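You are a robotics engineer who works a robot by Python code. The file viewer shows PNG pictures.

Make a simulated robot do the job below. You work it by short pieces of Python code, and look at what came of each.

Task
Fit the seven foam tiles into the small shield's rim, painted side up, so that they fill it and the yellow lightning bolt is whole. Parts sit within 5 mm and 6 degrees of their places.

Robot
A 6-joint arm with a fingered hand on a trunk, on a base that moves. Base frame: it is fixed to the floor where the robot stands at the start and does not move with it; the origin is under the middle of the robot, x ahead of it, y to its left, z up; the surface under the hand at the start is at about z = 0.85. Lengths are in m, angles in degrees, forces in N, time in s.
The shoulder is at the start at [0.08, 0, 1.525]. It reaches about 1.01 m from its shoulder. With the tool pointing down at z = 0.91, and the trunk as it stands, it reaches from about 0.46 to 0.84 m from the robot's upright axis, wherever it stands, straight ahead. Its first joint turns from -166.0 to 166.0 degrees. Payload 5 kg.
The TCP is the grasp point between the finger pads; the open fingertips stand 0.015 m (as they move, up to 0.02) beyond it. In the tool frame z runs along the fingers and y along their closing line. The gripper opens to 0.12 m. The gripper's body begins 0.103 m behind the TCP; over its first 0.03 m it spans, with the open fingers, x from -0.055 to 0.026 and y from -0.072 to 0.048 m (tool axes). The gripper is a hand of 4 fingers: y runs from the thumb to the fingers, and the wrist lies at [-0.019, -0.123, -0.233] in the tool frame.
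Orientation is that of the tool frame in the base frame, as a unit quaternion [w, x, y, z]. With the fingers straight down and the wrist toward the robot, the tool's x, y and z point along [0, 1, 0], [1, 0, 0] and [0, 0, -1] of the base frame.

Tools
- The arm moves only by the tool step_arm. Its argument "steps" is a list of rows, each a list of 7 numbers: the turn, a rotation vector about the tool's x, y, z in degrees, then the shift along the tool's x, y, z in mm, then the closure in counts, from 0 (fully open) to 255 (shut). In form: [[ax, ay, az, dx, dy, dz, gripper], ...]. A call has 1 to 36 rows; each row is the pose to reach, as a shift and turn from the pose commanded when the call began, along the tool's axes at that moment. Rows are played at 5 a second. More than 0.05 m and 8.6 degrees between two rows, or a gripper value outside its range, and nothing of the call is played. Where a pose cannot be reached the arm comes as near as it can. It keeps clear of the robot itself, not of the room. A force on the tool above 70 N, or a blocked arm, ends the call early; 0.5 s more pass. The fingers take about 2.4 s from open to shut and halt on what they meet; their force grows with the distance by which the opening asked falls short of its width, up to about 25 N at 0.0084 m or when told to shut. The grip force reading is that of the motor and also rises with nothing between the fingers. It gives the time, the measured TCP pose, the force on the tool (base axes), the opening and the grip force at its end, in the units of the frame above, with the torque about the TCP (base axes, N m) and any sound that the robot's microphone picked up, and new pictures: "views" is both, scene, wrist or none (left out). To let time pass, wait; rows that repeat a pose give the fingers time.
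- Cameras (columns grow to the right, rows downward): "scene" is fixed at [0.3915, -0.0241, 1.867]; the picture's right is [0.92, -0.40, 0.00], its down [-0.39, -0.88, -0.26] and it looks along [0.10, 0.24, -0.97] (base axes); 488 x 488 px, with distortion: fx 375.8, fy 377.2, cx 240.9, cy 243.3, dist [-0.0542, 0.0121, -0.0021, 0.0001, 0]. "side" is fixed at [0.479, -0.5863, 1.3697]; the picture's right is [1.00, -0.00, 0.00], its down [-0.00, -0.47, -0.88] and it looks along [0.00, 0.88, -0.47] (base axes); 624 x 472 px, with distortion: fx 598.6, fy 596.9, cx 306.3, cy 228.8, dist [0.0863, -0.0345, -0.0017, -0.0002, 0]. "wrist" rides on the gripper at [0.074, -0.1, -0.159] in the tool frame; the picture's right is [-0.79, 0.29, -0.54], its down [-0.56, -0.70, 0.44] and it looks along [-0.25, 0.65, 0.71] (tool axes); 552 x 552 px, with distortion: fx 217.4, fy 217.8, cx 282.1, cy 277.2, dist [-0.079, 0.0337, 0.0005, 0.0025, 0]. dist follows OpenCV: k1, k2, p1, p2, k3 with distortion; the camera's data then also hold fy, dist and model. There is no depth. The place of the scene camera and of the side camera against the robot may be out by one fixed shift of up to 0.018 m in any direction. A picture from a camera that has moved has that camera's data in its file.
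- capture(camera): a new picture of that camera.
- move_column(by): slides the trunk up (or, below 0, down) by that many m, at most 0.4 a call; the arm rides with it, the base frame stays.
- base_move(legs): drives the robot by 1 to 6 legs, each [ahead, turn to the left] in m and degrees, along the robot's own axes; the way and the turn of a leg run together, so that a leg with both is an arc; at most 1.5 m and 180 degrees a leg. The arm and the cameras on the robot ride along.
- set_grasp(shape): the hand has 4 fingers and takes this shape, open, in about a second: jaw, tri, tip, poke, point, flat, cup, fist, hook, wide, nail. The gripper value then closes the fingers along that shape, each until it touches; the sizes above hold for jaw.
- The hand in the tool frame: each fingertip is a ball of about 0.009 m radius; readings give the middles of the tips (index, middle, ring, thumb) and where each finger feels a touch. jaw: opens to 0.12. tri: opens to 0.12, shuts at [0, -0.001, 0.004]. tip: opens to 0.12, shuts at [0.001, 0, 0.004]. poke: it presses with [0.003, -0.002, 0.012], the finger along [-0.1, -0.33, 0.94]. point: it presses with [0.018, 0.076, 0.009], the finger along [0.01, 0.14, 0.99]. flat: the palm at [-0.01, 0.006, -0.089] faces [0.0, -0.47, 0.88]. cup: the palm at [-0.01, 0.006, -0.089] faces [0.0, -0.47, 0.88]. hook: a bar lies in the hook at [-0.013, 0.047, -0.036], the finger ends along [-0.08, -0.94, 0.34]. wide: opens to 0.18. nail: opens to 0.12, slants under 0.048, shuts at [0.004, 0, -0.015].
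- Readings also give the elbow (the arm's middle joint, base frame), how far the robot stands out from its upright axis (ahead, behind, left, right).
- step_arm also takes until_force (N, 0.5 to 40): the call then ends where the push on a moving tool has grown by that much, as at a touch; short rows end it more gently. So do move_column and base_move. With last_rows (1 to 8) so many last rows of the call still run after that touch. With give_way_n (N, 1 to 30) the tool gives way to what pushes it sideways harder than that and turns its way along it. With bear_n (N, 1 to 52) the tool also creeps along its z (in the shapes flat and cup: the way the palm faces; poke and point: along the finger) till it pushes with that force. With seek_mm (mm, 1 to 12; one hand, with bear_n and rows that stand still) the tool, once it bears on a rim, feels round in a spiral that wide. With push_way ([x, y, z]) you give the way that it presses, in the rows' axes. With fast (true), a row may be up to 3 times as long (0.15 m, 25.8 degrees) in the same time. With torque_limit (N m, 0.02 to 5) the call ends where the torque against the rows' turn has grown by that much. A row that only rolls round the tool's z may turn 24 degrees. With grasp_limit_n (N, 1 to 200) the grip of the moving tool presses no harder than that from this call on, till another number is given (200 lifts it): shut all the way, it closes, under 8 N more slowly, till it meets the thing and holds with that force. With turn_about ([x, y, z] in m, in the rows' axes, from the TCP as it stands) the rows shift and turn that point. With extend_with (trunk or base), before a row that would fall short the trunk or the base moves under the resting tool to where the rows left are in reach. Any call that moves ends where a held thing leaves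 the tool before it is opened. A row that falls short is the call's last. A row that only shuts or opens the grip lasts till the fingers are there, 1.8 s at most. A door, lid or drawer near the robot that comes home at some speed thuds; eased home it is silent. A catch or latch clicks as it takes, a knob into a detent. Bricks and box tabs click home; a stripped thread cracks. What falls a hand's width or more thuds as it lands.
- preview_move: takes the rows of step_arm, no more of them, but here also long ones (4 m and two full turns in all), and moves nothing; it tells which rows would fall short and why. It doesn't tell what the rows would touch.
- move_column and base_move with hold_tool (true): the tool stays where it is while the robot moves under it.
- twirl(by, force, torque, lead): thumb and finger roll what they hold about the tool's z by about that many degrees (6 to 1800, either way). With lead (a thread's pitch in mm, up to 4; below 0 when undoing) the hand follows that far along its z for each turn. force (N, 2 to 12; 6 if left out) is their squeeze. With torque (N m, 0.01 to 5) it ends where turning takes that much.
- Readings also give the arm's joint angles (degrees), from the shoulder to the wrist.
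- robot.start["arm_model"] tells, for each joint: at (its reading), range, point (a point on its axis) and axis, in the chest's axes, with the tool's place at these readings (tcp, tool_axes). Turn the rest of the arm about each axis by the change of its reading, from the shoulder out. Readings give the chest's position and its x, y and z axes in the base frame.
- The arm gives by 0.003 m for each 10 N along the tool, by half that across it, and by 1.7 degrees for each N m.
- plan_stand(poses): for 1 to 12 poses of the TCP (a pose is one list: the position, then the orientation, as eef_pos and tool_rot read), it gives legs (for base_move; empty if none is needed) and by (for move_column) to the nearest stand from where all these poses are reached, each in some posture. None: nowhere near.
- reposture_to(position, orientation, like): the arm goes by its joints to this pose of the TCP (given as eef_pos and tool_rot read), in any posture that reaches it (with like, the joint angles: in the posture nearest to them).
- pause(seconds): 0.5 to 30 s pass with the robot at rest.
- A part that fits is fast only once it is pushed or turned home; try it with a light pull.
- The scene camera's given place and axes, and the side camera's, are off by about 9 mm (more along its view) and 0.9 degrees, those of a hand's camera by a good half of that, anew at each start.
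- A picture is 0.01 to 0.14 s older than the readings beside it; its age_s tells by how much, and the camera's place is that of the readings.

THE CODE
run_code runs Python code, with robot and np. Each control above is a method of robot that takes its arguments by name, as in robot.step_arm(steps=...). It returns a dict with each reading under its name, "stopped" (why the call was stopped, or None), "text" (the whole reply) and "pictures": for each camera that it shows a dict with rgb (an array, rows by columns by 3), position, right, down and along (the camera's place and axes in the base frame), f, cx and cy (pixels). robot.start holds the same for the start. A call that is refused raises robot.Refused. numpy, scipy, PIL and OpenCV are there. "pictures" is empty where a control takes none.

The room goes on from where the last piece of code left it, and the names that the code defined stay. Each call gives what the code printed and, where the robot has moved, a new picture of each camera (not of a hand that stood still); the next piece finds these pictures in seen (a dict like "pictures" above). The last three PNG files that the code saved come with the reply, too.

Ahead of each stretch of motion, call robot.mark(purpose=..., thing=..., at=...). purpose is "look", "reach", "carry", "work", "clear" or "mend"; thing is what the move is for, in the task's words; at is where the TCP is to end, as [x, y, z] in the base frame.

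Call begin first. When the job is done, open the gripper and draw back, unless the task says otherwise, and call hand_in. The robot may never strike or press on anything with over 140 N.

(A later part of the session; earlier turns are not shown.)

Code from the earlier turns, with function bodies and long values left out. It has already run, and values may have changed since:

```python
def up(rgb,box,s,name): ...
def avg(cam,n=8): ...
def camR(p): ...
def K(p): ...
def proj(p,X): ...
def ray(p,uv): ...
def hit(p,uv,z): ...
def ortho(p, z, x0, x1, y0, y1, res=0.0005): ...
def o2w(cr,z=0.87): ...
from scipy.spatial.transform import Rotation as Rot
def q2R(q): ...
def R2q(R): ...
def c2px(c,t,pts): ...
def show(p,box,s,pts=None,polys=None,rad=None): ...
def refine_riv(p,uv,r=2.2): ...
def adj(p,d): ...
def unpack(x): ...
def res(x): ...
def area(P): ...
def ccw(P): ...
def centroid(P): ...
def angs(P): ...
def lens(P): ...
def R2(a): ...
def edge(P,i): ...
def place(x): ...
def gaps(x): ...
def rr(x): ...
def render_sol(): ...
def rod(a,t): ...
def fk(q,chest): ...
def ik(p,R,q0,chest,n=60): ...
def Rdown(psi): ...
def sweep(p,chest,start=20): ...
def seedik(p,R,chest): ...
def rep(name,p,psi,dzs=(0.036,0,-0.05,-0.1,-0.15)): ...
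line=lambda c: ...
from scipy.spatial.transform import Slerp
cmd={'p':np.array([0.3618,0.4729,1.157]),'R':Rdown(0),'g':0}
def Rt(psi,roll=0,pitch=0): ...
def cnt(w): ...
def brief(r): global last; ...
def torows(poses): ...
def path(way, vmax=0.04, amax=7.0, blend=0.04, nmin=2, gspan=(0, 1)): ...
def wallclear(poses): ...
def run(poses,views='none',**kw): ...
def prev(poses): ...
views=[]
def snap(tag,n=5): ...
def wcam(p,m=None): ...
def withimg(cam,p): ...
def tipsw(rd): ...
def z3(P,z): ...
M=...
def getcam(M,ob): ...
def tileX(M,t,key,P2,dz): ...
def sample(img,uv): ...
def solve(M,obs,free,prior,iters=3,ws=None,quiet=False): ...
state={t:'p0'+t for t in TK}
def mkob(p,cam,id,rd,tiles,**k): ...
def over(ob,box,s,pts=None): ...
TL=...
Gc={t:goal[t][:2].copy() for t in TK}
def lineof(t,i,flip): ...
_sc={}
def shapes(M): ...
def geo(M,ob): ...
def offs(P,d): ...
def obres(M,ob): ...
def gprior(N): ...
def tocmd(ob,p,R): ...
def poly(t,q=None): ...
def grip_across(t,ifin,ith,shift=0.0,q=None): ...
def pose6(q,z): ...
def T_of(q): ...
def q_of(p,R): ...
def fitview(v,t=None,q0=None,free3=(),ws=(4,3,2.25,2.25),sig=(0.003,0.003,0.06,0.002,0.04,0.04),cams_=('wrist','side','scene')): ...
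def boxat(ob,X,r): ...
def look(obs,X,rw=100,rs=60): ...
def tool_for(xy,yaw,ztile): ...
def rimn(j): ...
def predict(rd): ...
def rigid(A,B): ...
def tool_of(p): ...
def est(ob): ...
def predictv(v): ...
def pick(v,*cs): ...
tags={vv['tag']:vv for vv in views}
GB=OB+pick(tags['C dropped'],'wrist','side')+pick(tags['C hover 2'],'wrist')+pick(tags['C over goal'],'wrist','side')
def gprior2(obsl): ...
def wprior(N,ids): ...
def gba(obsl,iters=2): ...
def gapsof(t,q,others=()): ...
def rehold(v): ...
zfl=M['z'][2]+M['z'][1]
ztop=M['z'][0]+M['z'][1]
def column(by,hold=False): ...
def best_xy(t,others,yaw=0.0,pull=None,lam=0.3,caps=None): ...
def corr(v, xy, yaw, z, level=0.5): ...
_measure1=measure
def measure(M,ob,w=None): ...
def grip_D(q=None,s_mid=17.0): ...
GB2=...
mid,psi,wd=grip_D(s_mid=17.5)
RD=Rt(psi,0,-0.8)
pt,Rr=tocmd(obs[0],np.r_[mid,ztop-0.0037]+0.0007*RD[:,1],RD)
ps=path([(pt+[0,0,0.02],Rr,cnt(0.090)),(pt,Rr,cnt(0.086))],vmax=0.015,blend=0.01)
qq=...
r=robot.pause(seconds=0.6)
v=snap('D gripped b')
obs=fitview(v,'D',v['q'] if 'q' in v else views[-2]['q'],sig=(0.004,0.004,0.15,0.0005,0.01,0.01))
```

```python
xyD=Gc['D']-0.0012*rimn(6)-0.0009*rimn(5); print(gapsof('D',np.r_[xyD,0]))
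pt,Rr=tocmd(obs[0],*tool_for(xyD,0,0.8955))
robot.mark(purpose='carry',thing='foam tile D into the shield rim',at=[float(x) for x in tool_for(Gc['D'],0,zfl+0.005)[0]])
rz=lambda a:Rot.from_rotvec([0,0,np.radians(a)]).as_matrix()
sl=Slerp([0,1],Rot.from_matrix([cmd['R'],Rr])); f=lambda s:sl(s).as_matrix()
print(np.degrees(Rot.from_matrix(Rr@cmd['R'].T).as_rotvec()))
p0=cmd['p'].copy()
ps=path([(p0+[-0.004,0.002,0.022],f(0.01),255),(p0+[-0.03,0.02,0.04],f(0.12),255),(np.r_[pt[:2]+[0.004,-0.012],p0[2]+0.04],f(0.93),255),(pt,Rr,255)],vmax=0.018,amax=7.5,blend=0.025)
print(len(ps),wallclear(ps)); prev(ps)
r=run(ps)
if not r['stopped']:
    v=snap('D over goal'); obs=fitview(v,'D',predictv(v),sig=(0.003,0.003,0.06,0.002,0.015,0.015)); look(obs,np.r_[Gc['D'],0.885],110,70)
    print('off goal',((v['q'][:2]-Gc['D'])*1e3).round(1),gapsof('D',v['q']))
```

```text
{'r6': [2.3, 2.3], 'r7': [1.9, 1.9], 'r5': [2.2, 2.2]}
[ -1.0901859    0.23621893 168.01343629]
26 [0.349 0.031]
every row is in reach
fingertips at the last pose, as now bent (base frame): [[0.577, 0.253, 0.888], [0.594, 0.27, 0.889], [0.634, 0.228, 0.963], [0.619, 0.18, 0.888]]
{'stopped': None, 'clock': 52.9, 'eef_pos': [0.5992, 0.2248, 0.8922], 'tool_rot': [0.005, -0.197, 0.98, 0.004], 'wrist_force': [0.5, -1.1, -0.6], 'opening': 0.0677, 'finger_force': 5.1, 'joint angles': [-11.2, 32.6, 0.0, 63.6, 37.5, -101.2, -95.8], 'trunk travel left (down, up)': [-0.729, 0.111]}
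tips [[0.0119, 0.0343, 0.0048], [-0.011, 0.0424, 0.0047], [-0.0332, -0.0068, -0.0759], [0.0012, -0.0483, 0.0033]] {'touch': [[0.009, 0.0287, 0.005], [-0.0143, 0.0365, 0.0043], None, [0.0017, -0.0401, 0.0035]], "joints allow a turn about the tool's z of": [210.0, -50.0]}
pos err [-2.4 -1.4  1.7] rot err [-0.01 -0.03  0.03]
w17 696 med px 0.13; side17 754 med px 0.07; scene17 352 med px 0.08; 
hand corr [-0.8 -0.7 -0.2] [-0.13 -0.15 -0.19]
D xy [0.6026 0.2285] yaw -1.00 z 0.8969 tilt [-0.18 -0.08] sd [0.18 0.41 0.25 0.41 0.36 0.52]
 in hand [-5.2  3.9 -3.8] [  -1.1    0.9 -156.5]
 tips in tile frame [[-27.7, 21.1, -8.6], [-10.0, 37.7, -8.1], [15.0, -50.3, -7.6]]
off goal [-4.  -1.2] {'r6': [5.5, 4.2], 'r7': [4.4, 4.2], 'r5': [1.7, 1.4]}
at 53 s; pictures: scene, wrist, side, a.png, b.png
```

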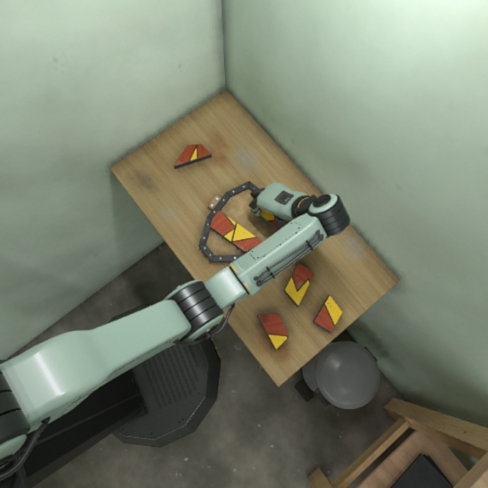

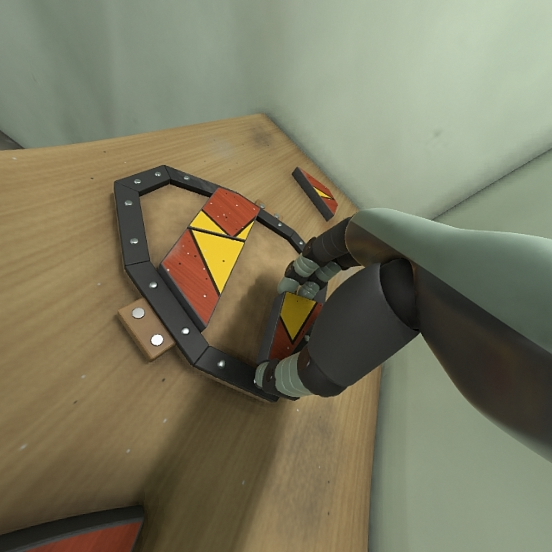

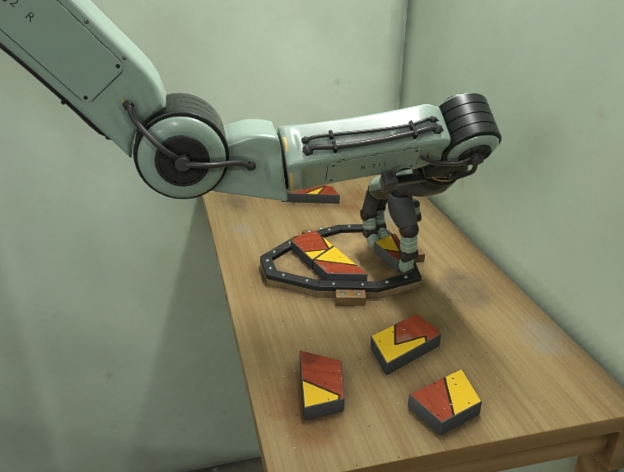

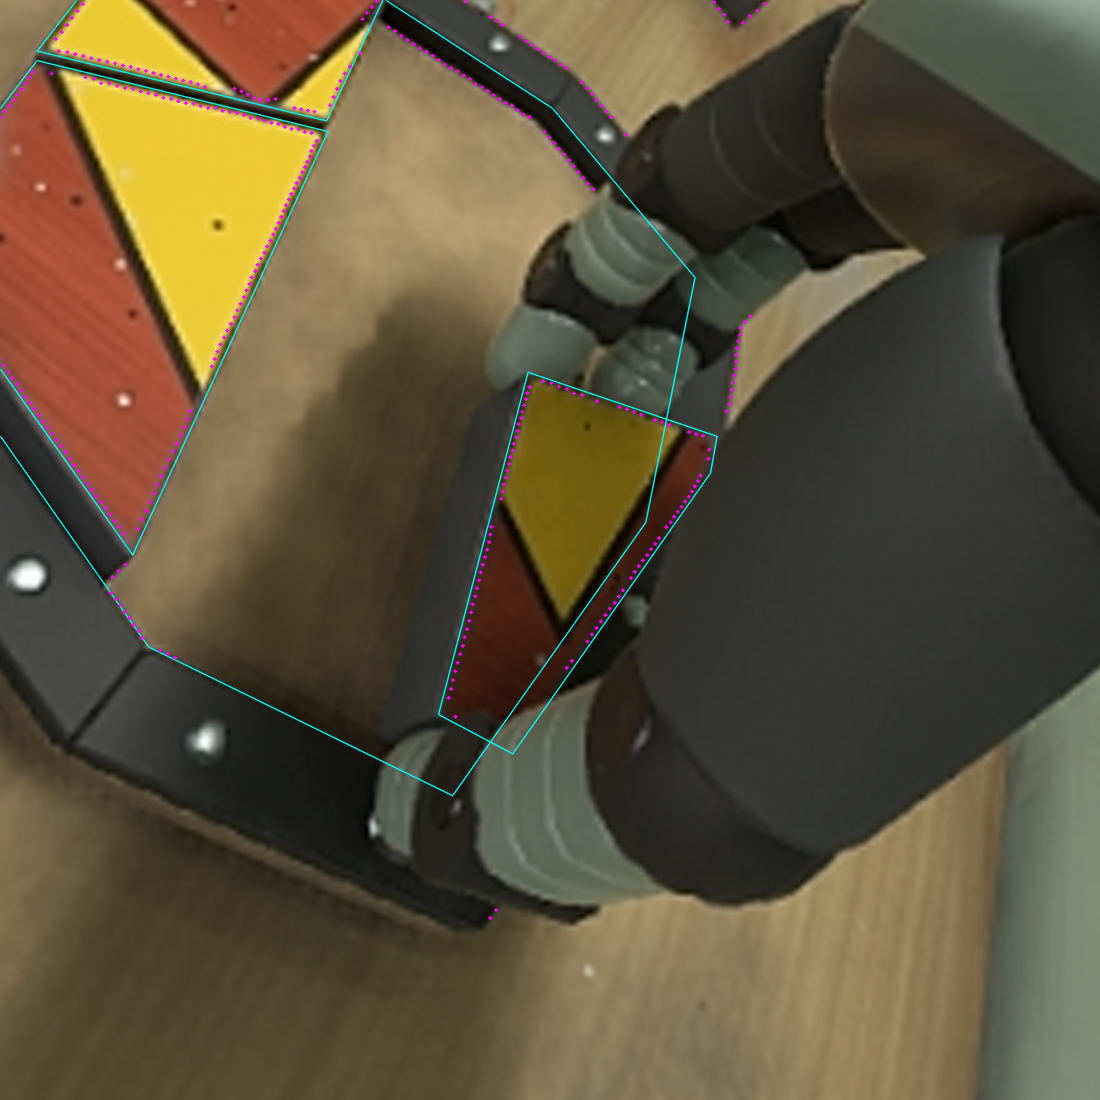

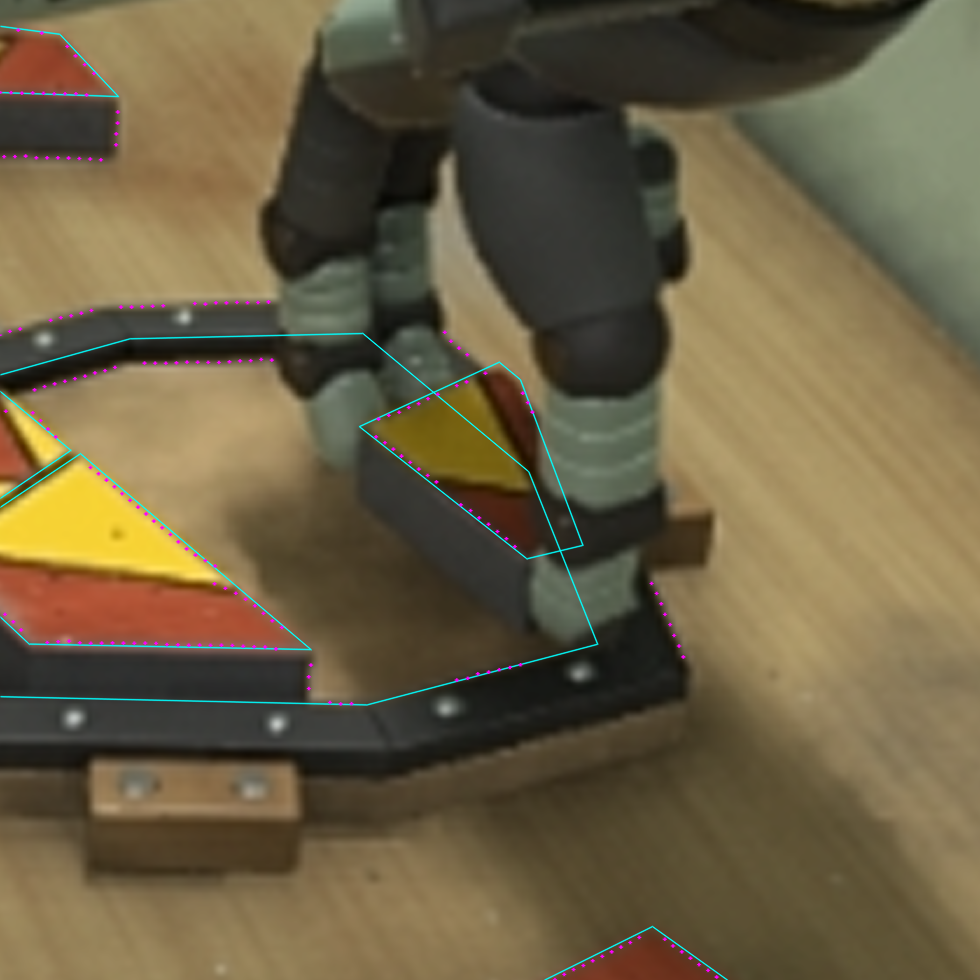

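```python
def xy_for(t,js,gs):
    # offset that gives the wanted gaps to the rim edges js
    A=np.array([rimn(j) for j in js]); return Gc[t]+np.linalg.lstsq(A,M['puz'][12]-np.array(gs)*1e-3,rcond=None)[0]
x1=xy_for('D',[5,6],[2.0,2.2]); x2=xy_for('D',[5,6],[1.6,1.6]); x3=xy_for('D',[5,6],[0.5,0.4])
r=run([(*corr(v,x1,0,0.894),255),(*corr(v,x1,0,0.8905),255),(*corr(v,x2,0,0.8885),255),(*corr(v,x3,0,0.8883),255)],until_force=3)
v=snap('D down'); obs=fitview(v,'D',predictv(v),free3=('A','C'),sig=(0.003,0.003,0.06,0.002,0.015,0.015)); look(obs,np.r_[Gc['D'],0.885],110,70)
print('off goal',((v['q'][:2]-Gc['D'])*1e3).round(1),gapsof('D',v['q']))
```

```text
{'stopped': "stopped in row 4: the force on the tool changed by as much as was asked; the commanded pose now lies on the row's line, as far along as the tool got", 'clock': 54.3, 'eef_pos': [0.6023, 0.2262, 0.8845], 'tool_rot': [0.006, -0.205, 0.979, 0.004], 'wrist_force': [-0.1, -0.6, 0.9], 'opening': 0.0677, 'finger_force': 5.0, 'joint angles': [-11.4, 33.8, 0.0, 60.1, 37.1, -100.0, -97.9], 'trunk travel left (down, up)': [-0.729, 0.111]}
tips [[0.0119, 0.0343, 0.0048], [-0.011, 0.0424, 0.0047], [-0.0332, -0.0068, -0.0759], [0.0012, -0.0483, 0.0033]] {'touch': [[0.0088, 0.0293, 0.0053], [-0.0146, 0.0362, 0.0038], None, [0.001, -0.0415, 0.0053]], "joints allow a turn about the tool's z of": [240.0, -40.0], 'stopped in row 4': "the force on the tool changed by as much as was asked; the commanded pose now lies on the row's line, as far along as the tool got"}
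clock: 54.3
eef_pos: [0.6023, 0.2262, 0.8845]
tool_rot: [0.006, -0.205, 0.979, 0.004]
wrist_force: [-0.1, -0.6, 0.9]
torque: [-0.05, 0.01, 0.02]
opening: 0.0677
finger_force: 5.0
shape: tri
fingertips: [[0.0119, 0.0343, 0.0048], [-0.011, 0.0424, 0.0047], [-0.0332, -0.0068, -0.0759], [0.0012, -0.0483, 0.0033]]
touch: [[0.0088, 0.0293, 0.0053], [-0.0146, 0.0362, 0.0038], -, [0.001, -0.0415, 0.0053]]
joint angles: [-11.4, 33.8, 0.0, 60.1, 37.1, -100.0, -97.9]
elbow: [0.3327, 0.0519, 1.1303]
joints allow a turn about the tool's z of: [240.0, -40.0]
trunk travel left (down, up): [-0.729, 0.111]
robot x, y, heading: [0.0009, -0.0004, -0.2]
stands out: [0.722, 0.296, 0.338, 0.338]
chest position: [0.0013, -0.0009, 1.4495]
chest axes: [[1.0, 0.0, 0.0], [0.0, 1.0, 0.0], [0.0, 0.0, 1.0]]
stopped in row 4: the force on the tool changed by as much as was asked; the commanded pose now lies on the row's line, as far along as the tool got
w18 712 med px 0.09; side18 760 med px 0.07; scene18 347 med px 0.08; 
hand corr [-0.6  0.5  0.1] [-0.16 -0.   -0.13]
D xy [0.6062 0.2304] yaw -0.03 z 0.8894 tilt [-0.34  0.05] sd [0.2  0.43 0.25 0.41 0.36 0.52]
 in hand [-5.1  3.8 -3.9] [  -1.2    1.  -156.3]
 tips in tile frame [[-27.7, 21.2, -8.7], [-10.0, 37.8, -8.2], [15.3, -50.1, -7.8]]
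A off goal [-0.7  0.1] yaw 0.78 sd [0.11 0.14 0.21]
C off goal [ 0.9 -0.1] yaw 0.58 sd [0.12 0.12 0.14]
off goal [-0.3  0.6] {'r6': [1.1, 1.0], 'r7': [0.8, 0.8], 'r5': [1.5, 1.5]}
at 54 s; pictures: scene, wrist, side, a.png, b.png
```

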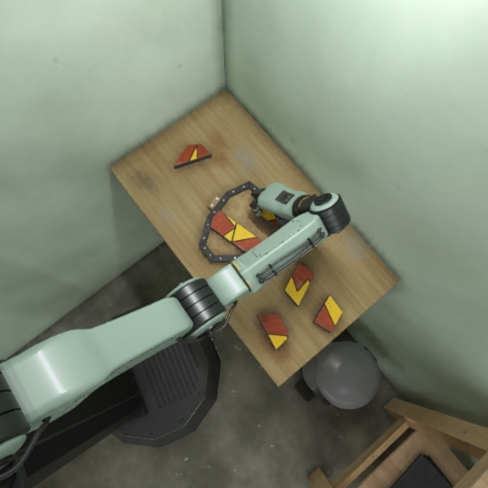

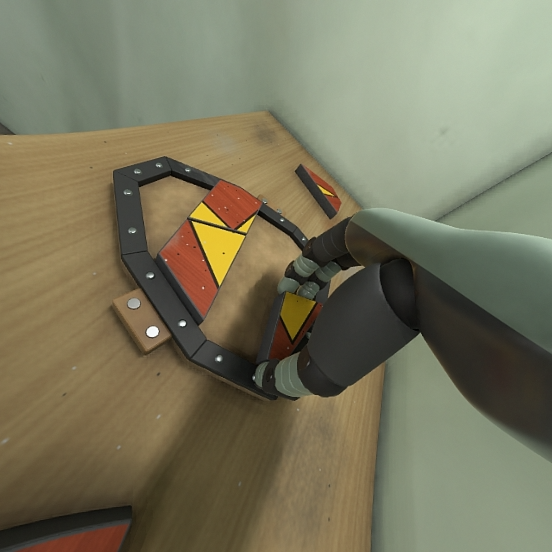

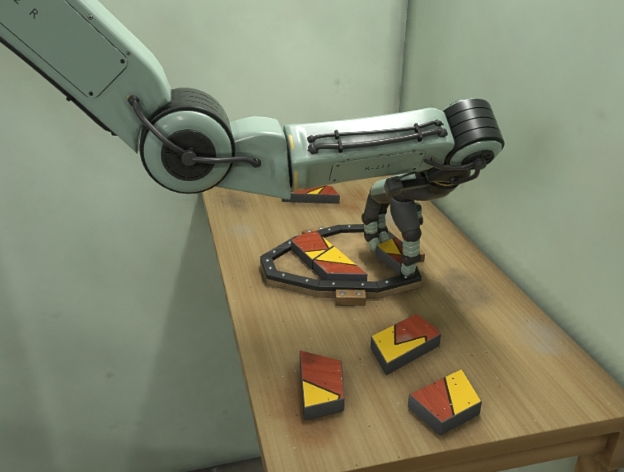

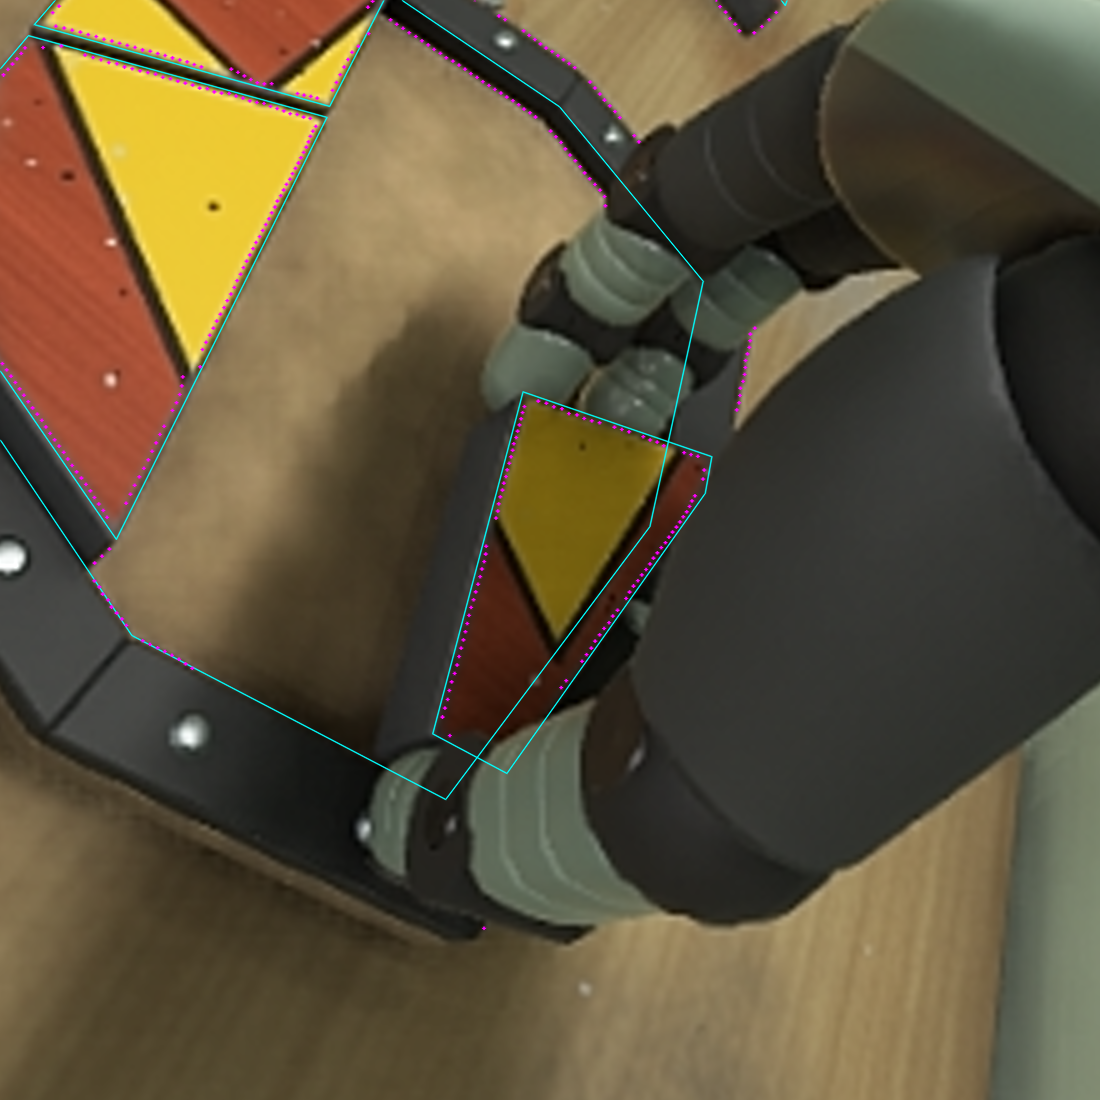

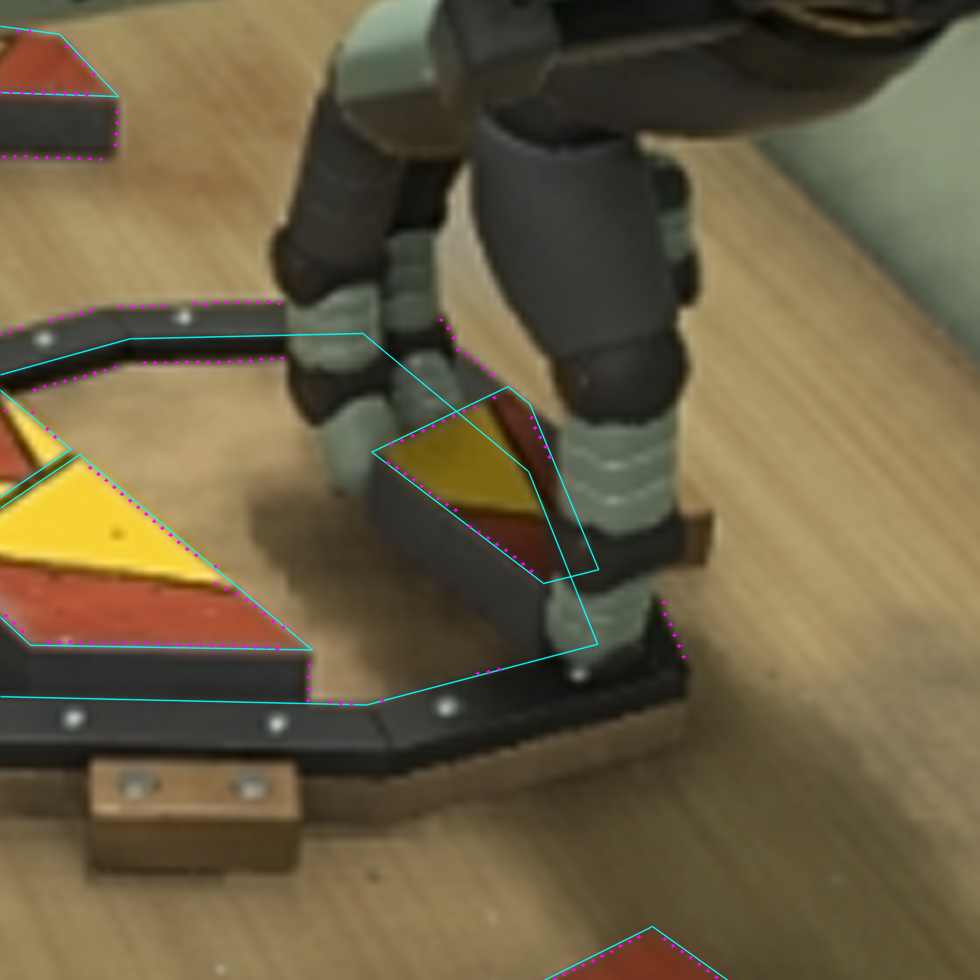

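```python
robot.mark(purpose='clear',thing='foam tile D',at=[float(cmd['p'][0]),float(cmd['p'][1]),0.92])
qD=v['q'].copy()
r=run([(cmd['p']+[0,0,0.0002],cmd['R'],cnt(0.087))])
v=snap('D released'); obs=fitview(v,'D',np.r_[qD[:3],zfl,0,0],sig=(0.003,0.003,0.06,0.003,0.05,0.05)); look(obs,np.r_[Gc['D'],0.885],110,70)
print('off goal',((v['q'][:2]-Gc['D'])*1e3).round(1),gapsof('D',v['q']))
```

```text
{'stopped': None, 'clock': 55.9, 'eef_pos': [0.6023, 0.2262, 0.8844], 'tool_rot': [0.005, -0.205, 0.979, 0.005], 'wrist_force': [-0.2, 0.3, -0.4], 'opening': 0.0874, 'finger_force': 0.0, 'joint angles': [-11.4, 33.8, 0.0, 60.1, 37.2, -100.0, -97.9], 'trunk travel left (down, up)': [-0.729, 0.111]}
tips [[0.0118, 0.0524, 0.0045], [-0.0107, 0.0534, 0.0053], [-0.0329, -0.0083, -0.0656], [-0.0006, -0.0535, 0.0049]] {"joints allow a turn about the tool's z of": [240.0, -40.0]}
pos err [ 0.   0.  -0.3] rot err [0.09 0.14 0.  ]
w19 728 med px 0.09; side19 764 med px 0.07; scene19 353 med px 0.09; 
hand corr [-0.6  0.5  0.1] [-0.16 -0.   -0.13]
D xy [0.6056 0.23  ] yaw 0.26 z 0.8842 tilt [ 0.16 -0.29] sd [0.15 0.34 0.22 0.35 0.32 0.58]
 in hand [-4.2  3.7  1.1] [  -0.6    0.4 -156.6]
 tips in tile frame [[-34.0, 38.3, -3.4], [-13.8, 48.2, -4.0], [19.4, -53.9, -4.1]]
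off goal [-0.9  0.3] {'r6': [1.5, 1.8], 'r7': [1.6, 1.7], 'r5': [1.4, 1.4]}
at 56 s; pictures: scene, wrist, side, a.png, b.png
```

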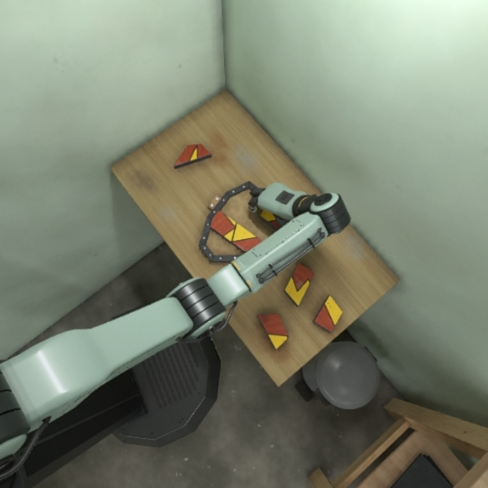

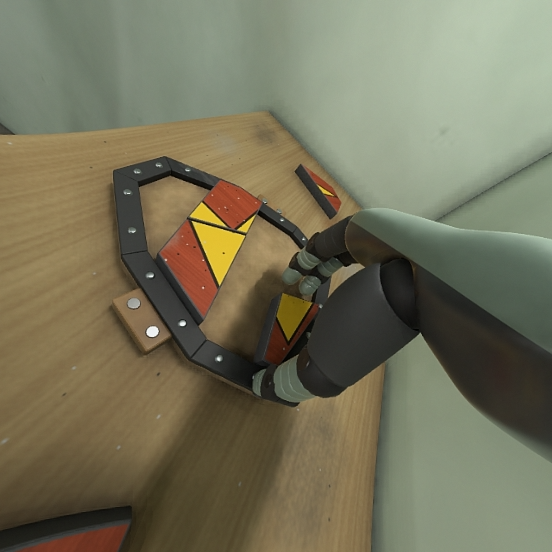

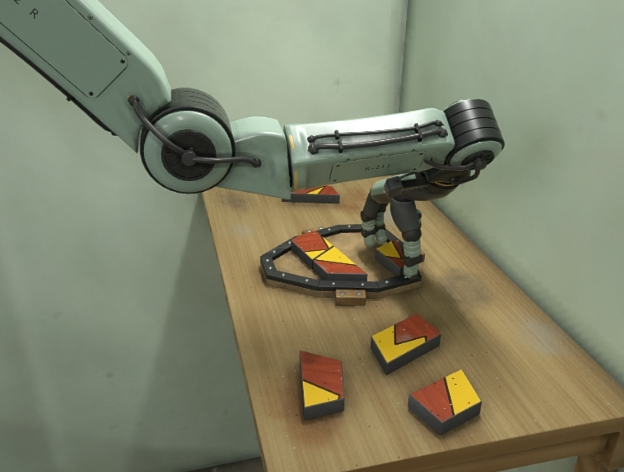

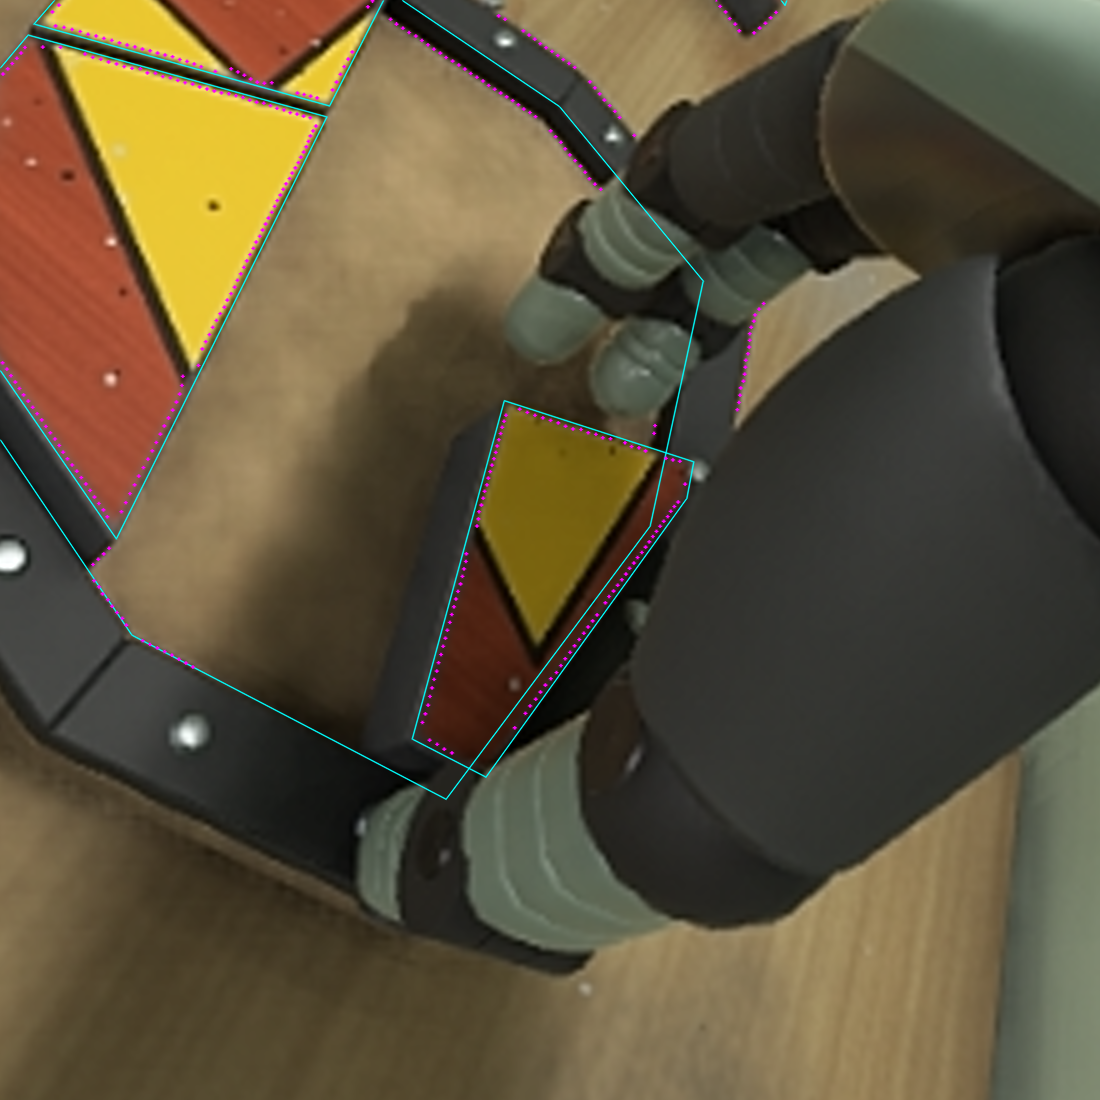

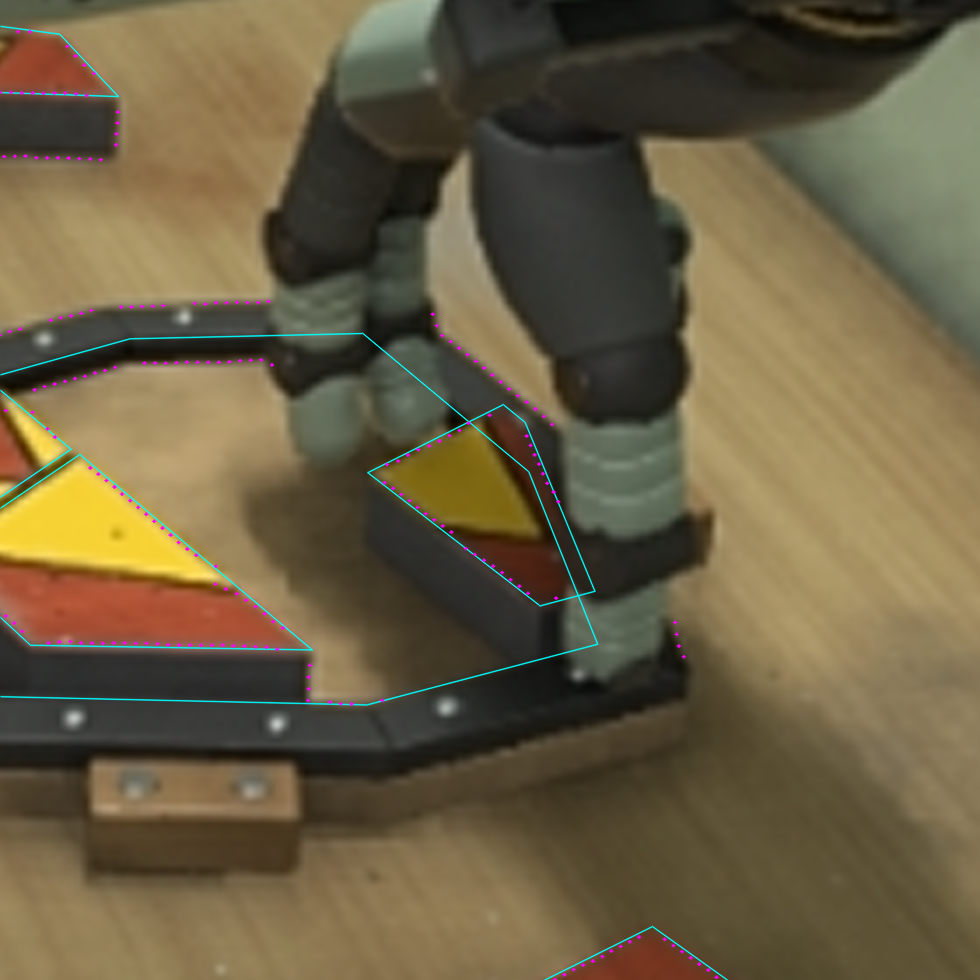

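```python
M['pfD']=v['q'][:3].copy(); state['D']='pfD'
mid,psi,wd=grip_across('G',2,0,0.0); print(mid,psi)
RG=Rt(psi,0,-1.6); pG=np.r_[mid,0.903]
robot.mark(purpose='reach',thing='foam tile near right (G)',at=[float(mid[0]),float(mid[1]),0.868])
sl=Slerp([0,1],Rot.from_matrix([cmd['R'],RG])); f=lambda s:sl(s).as_matrix(); p0=cmd['p'].copy()
ps=path([(p0+[0,0,0.036],f(0.0),cnt(0.087)),(pG+[0.004,0.008,0.016],f(0.97),cnt(0.068)),(pG,RG,cnt(0.066))],vmax=0.025,amax=7.5,blend=0.03)
print(len(ps),wallclear(ps))
r=run(ps)
v=snap('G hover'); obs=fitview(v,None,None,free3=('C','A','D','G')); look(obs,np.r_[M['p0G'][:2],ztop],90,70)
print(gapsof('D',M['pfD']),est(obs[0])[0]-cmd['p'])
```

```text
width 48.9 finger edge x [-34.9  30.3] thumb edge x [ 50.8 -49.4]
[ 0.48787319 -0.04663031] 0.6567864216021876
19 [0.349 0.075]
{'stopped': None, 'clock': 60.2, 'eef_pos': [0.4896, -0.048, 0.9011], 'tool_rot': [0.006, 0.703, 0.711, 0.012], 'wrist_force': [0.6, -0.6, 0.5], 'opening': 0.0661, 'finger_force': 0.1, 'joint angles': [14.0, -11.2, 0.0, 122.6, 9.7, -74.1, -14.0], 'trunk travel left (down, up)': [-0.729, 0.111]}
tips [[0.0116, 0.0423, 0.0053], [-0.0115, 0.0423, 0.0053], [-0.0336, -0.0081, -0.0644], [0.0, -0.0427, 0.0039]] {"joints allow a turn about the tool's z of": [90.0, -80.0]}
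pos err [ 1.7 -1.4 -1.9] rot err [ 0.48  0.14 -0.  ]
w20 799 med px 0.11; side20 677 med px 0.07; scene20 369 med px 0.08; 
hand corr [-0.1  0.3  0.5] [ 0.05  0.14 -0.06]
C off goal [ 1. -0.] yaw 0.12 sd [0.14 0.17 0.26]
A off goal [-0.7 -0.3] yaw 1.16 sd [0.29 0.32 0.83]
D off goal [-0.6  0.9] yaw -0.23 sd [0.11 0.18 0.2 ]
G off goal [ -90.3 -345.1] yaw -24.23 sd [0.08 0.13 0.14]
{'r6': [1.5, 1.2], 'r7': [0.9, 0.8], 'r5': [1.9, 1.9]} [ 0.00094094 -0.0011998  -0.00144291]
at 60 s; pictures: scene, wrist, side, a.png, b.png
```

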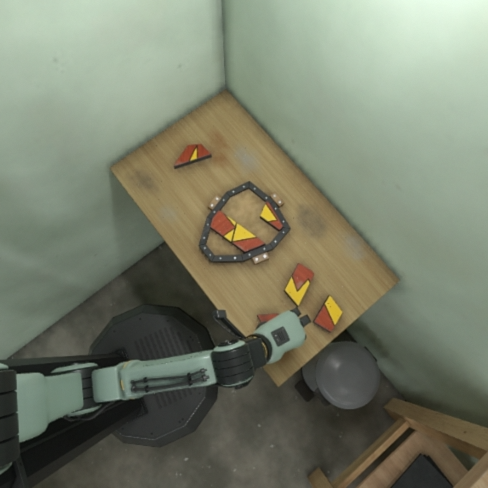

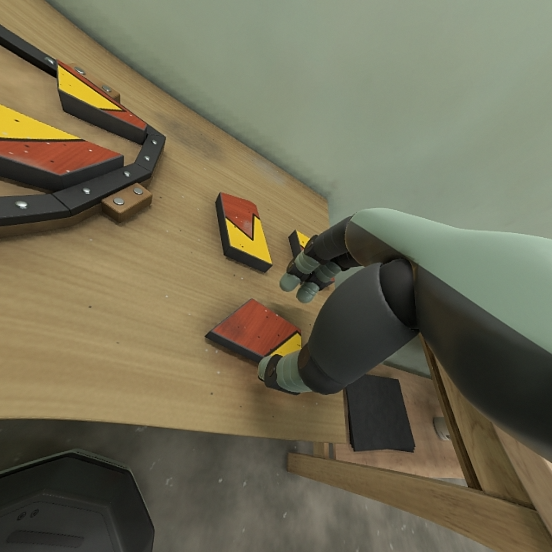

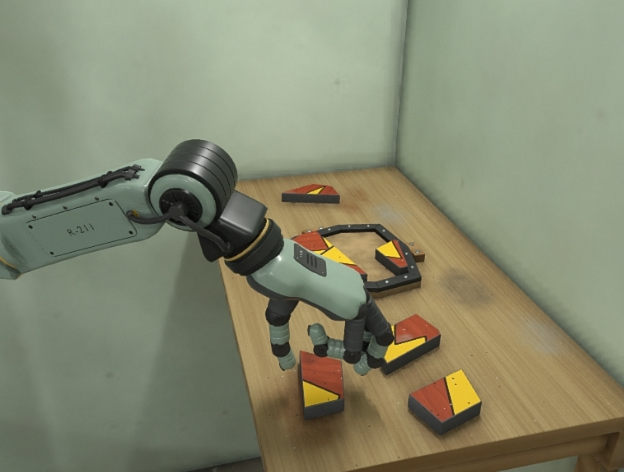

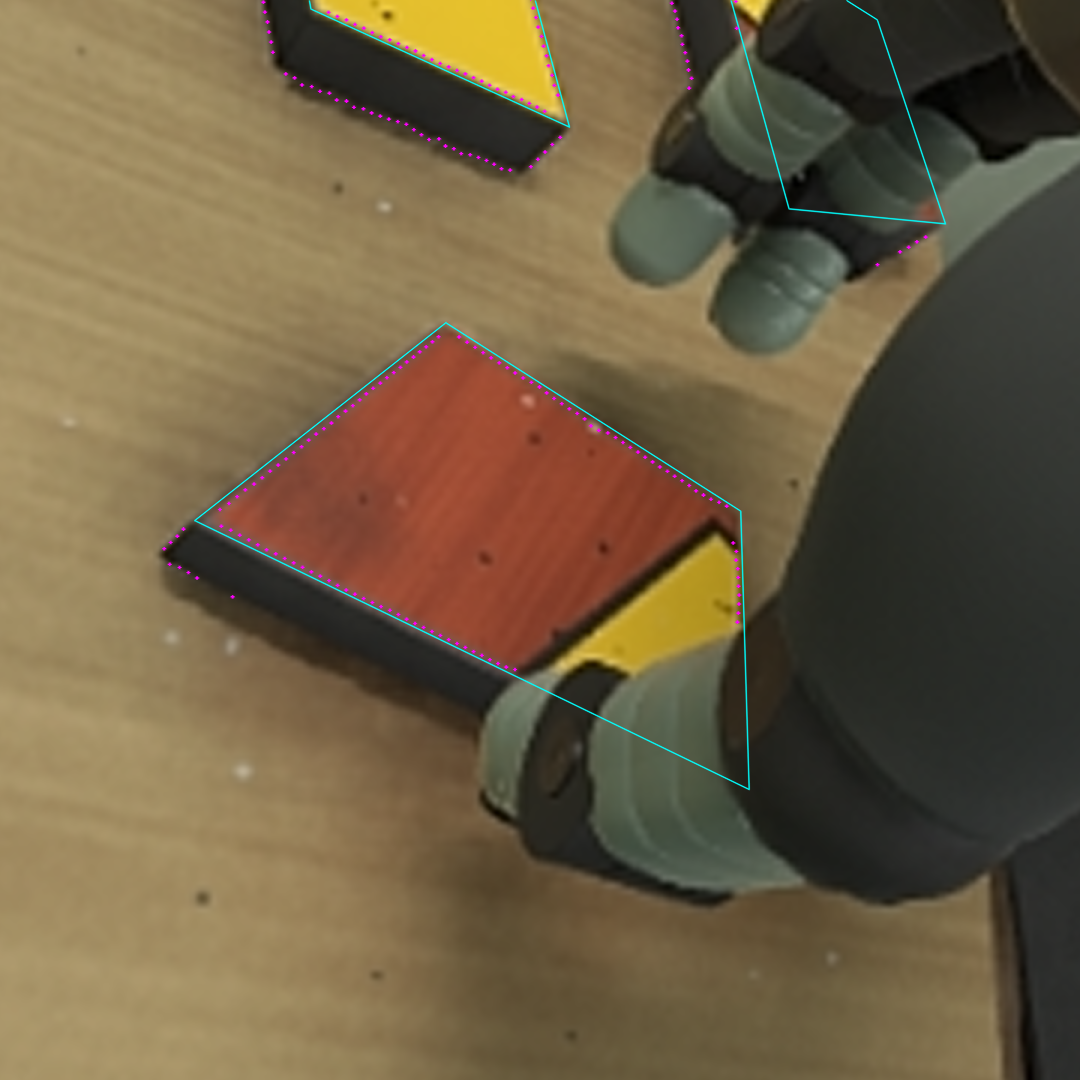

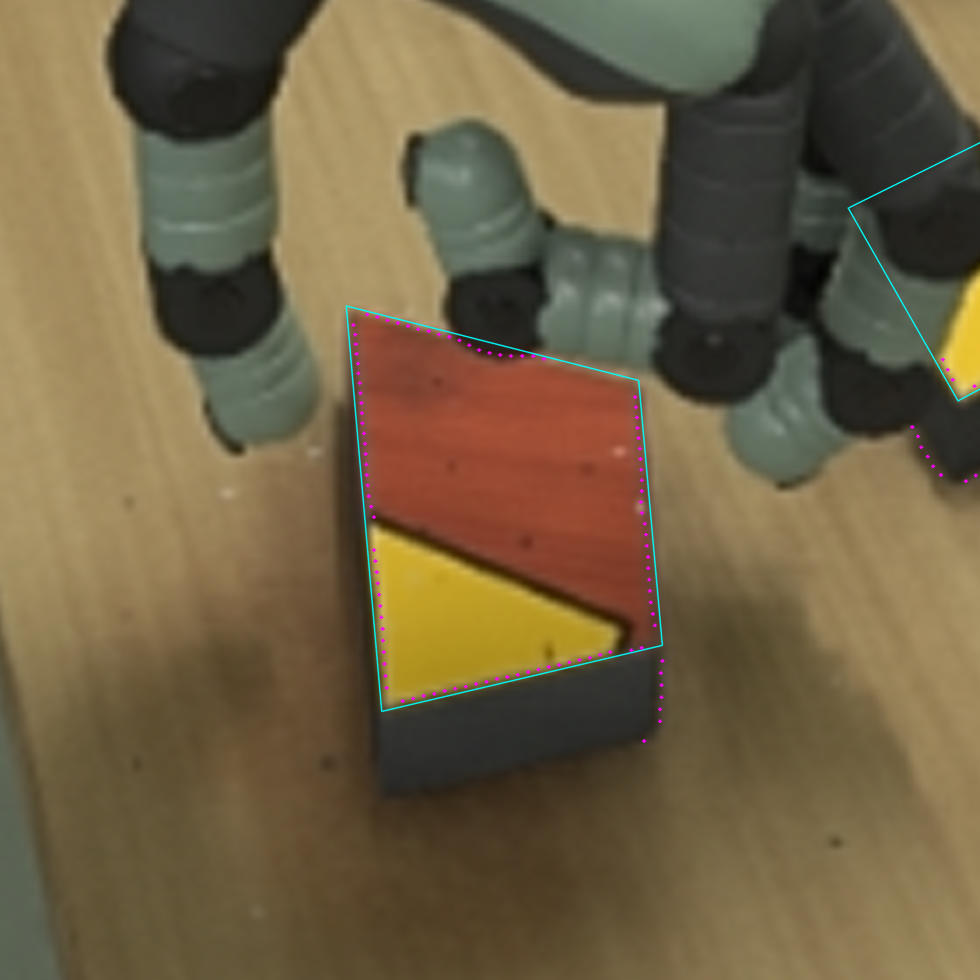

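```python
mid,psi,wd=grip_across('G',2,0,0.0); RG=Rt(psi,0,-1.6)
pt,Rr=tocmd(obs[0],np.r_[mid,ztop-0.003]+0.001*RG[:,1],RG)
r=run(path([(pt+[0,0,0.02],Rr,cnt(0.065)),(pt,Rr,cnt(0.061))],vmax=0.015,blend=0.01))
assert not r['stopped']
r=run([(pt,Rr,255)]*3,grasp_limit_n=5)
v=snap('G gripped'); qq=pose6(M['p0G'],ztop); state.pop('G')
obs=fitview(v,'G',qq,ws=(5,4,3,2.25,2.25),sig=(0.004,0.004,0.1,0.0005,0.008,0.008))
def depths(v):
    pe,Re=est(v['obs'][0]); p,R=T_of(v['q']); tp=pe+np.array(v['read']['fingertips'])[[0,1,3]]@Re.T; return -((tp-p)@R)[:,2]
ok=sum(x is not None for x in r['touch'])==3 and depths(v).min()>0.0058 and r['finger_force']>3.5
print(ok)
if ok:
    xyG=xy_for('G',[7,8],[2.6,1.9]); print(gapsof('G',np.r_[xyG,0],['D']))
    pt,Rr=tocmd(obs[0],*tool_for(xyG,0,0.9075))
    robot.mark(purpose='carry',thing='foam tile G into the shield rim',at=[float(x) for x in tool_for(Gc['G'],0,zfl+0.004)[0]])
    up1=cmd['p']+[0,0.004,0.046]
    r=run(path([(up1,cmd['R'],255),(np.r_[pt[:2],up1[2]],Rr,255),(pt,Rr,255)],vmax=0.026,blend=0.04))
    if not r['stopped']:
        v=snap('G over goal'); obs=fitview(v,'G',predictv(v),free3=('D',),sig=(0.003,0.003,0.06,0.002,0.012,0.012))
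        print('off goal',((v['q'][:2]-Gc['G'])*1e3).round(1),gapsof('G',v['q'],['D']))
look(obs,np.r_[v['q'][:2],0.885],110,70)
```

```text
width 48.9 finger edge x [-34.9  30.3] thumb edge x [ 50.8 -49.4]
{'stopped': None, 'clock': 61.5, 'eef_pos': [0.4899, -0.0448, 0.8691], 'tool_rot': [0.012, 0.702, 0.712, 0.009], 'wrist_force': [-0.3, 1.4, -0.4], 'opening': 0.0614, 'finger_force': 0.1, 'joint angles': [13.1, -12.4, 0.0, 118.2, 9.0, -68.1, -14.5], 'trunk travel left (down, up)': [-0.729, 0.111]}
tips [[0.0104, 0.0399, 0.0053], [-0.0105, 0.0401, 0.0053], [-0.0335, -0.0082, -0.0667], [0.0004, -0.0415, 0.0037]] {"joints allow a turn about the tool's z of": [100.0, -90.0]}
pos err [ 2.   0.7 -1.3] rot err [0.11 0.14 0.09]
{'stopped': None, 'clock': 63.2, 'eef_pos': [0.4898, -0.0448, 0.8691], 'tool_rot': [0.012, 0.702, 0.712, 0.009], 'wrist_force': [-0.5, -0.2, -0.1], 'opening': 0.0458, 'finger_force': 5.6, 'joint angles': [13.1, -12.4, 0.0, 118.2, 9.0, -68.1, -14.5], 'trunk travel left (down, up)': [-0.729, 0.111]}
tips [[0.0108, 0.032, 0.005], [-0.011, 0.0312, 0.0037], [-0.0333, -0.0087, -0.0728], [0.0003, -0.0338, 0.0027]] {'mean force': [0.16, -0.1, 0.08], 'touch': [[0.0109, 0.023, 0.005], [-0.011, 0.0234, 0.0043], None, [0.0006, -0.0252, 0.0045]], "joints allow a turn about the tool's z of": [100.0, -90.0]}
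pos err [ 1.9  0.7 -1.3] rot err [0.11 0.14 0.09]
w21 719 med px 0.09; side21 729 med px 0.08; scene21 367 med px 0.08; 
hand corr [-0.2 -0.2  0.4] [ 0.06  0.1  -0.07]
G xy [ 0.4865 -0.0467] yaw -24.50 z 0.8720 tilt [-0.17 -0.03] sd [0.12 0.15 0.18 0.19 0.26 0.29]
 in hand [-0.8 -2.2 -2.2] [  1.3  -1.5 115.1]
 tips in tile frame [[26.3, 25.1, -6.2], [34.8, 5.0, -4.9], [-28.9, -12.4, -5.8]]
False
at 63 s; pictures: scene, wrist, side, a.png, b.png
```

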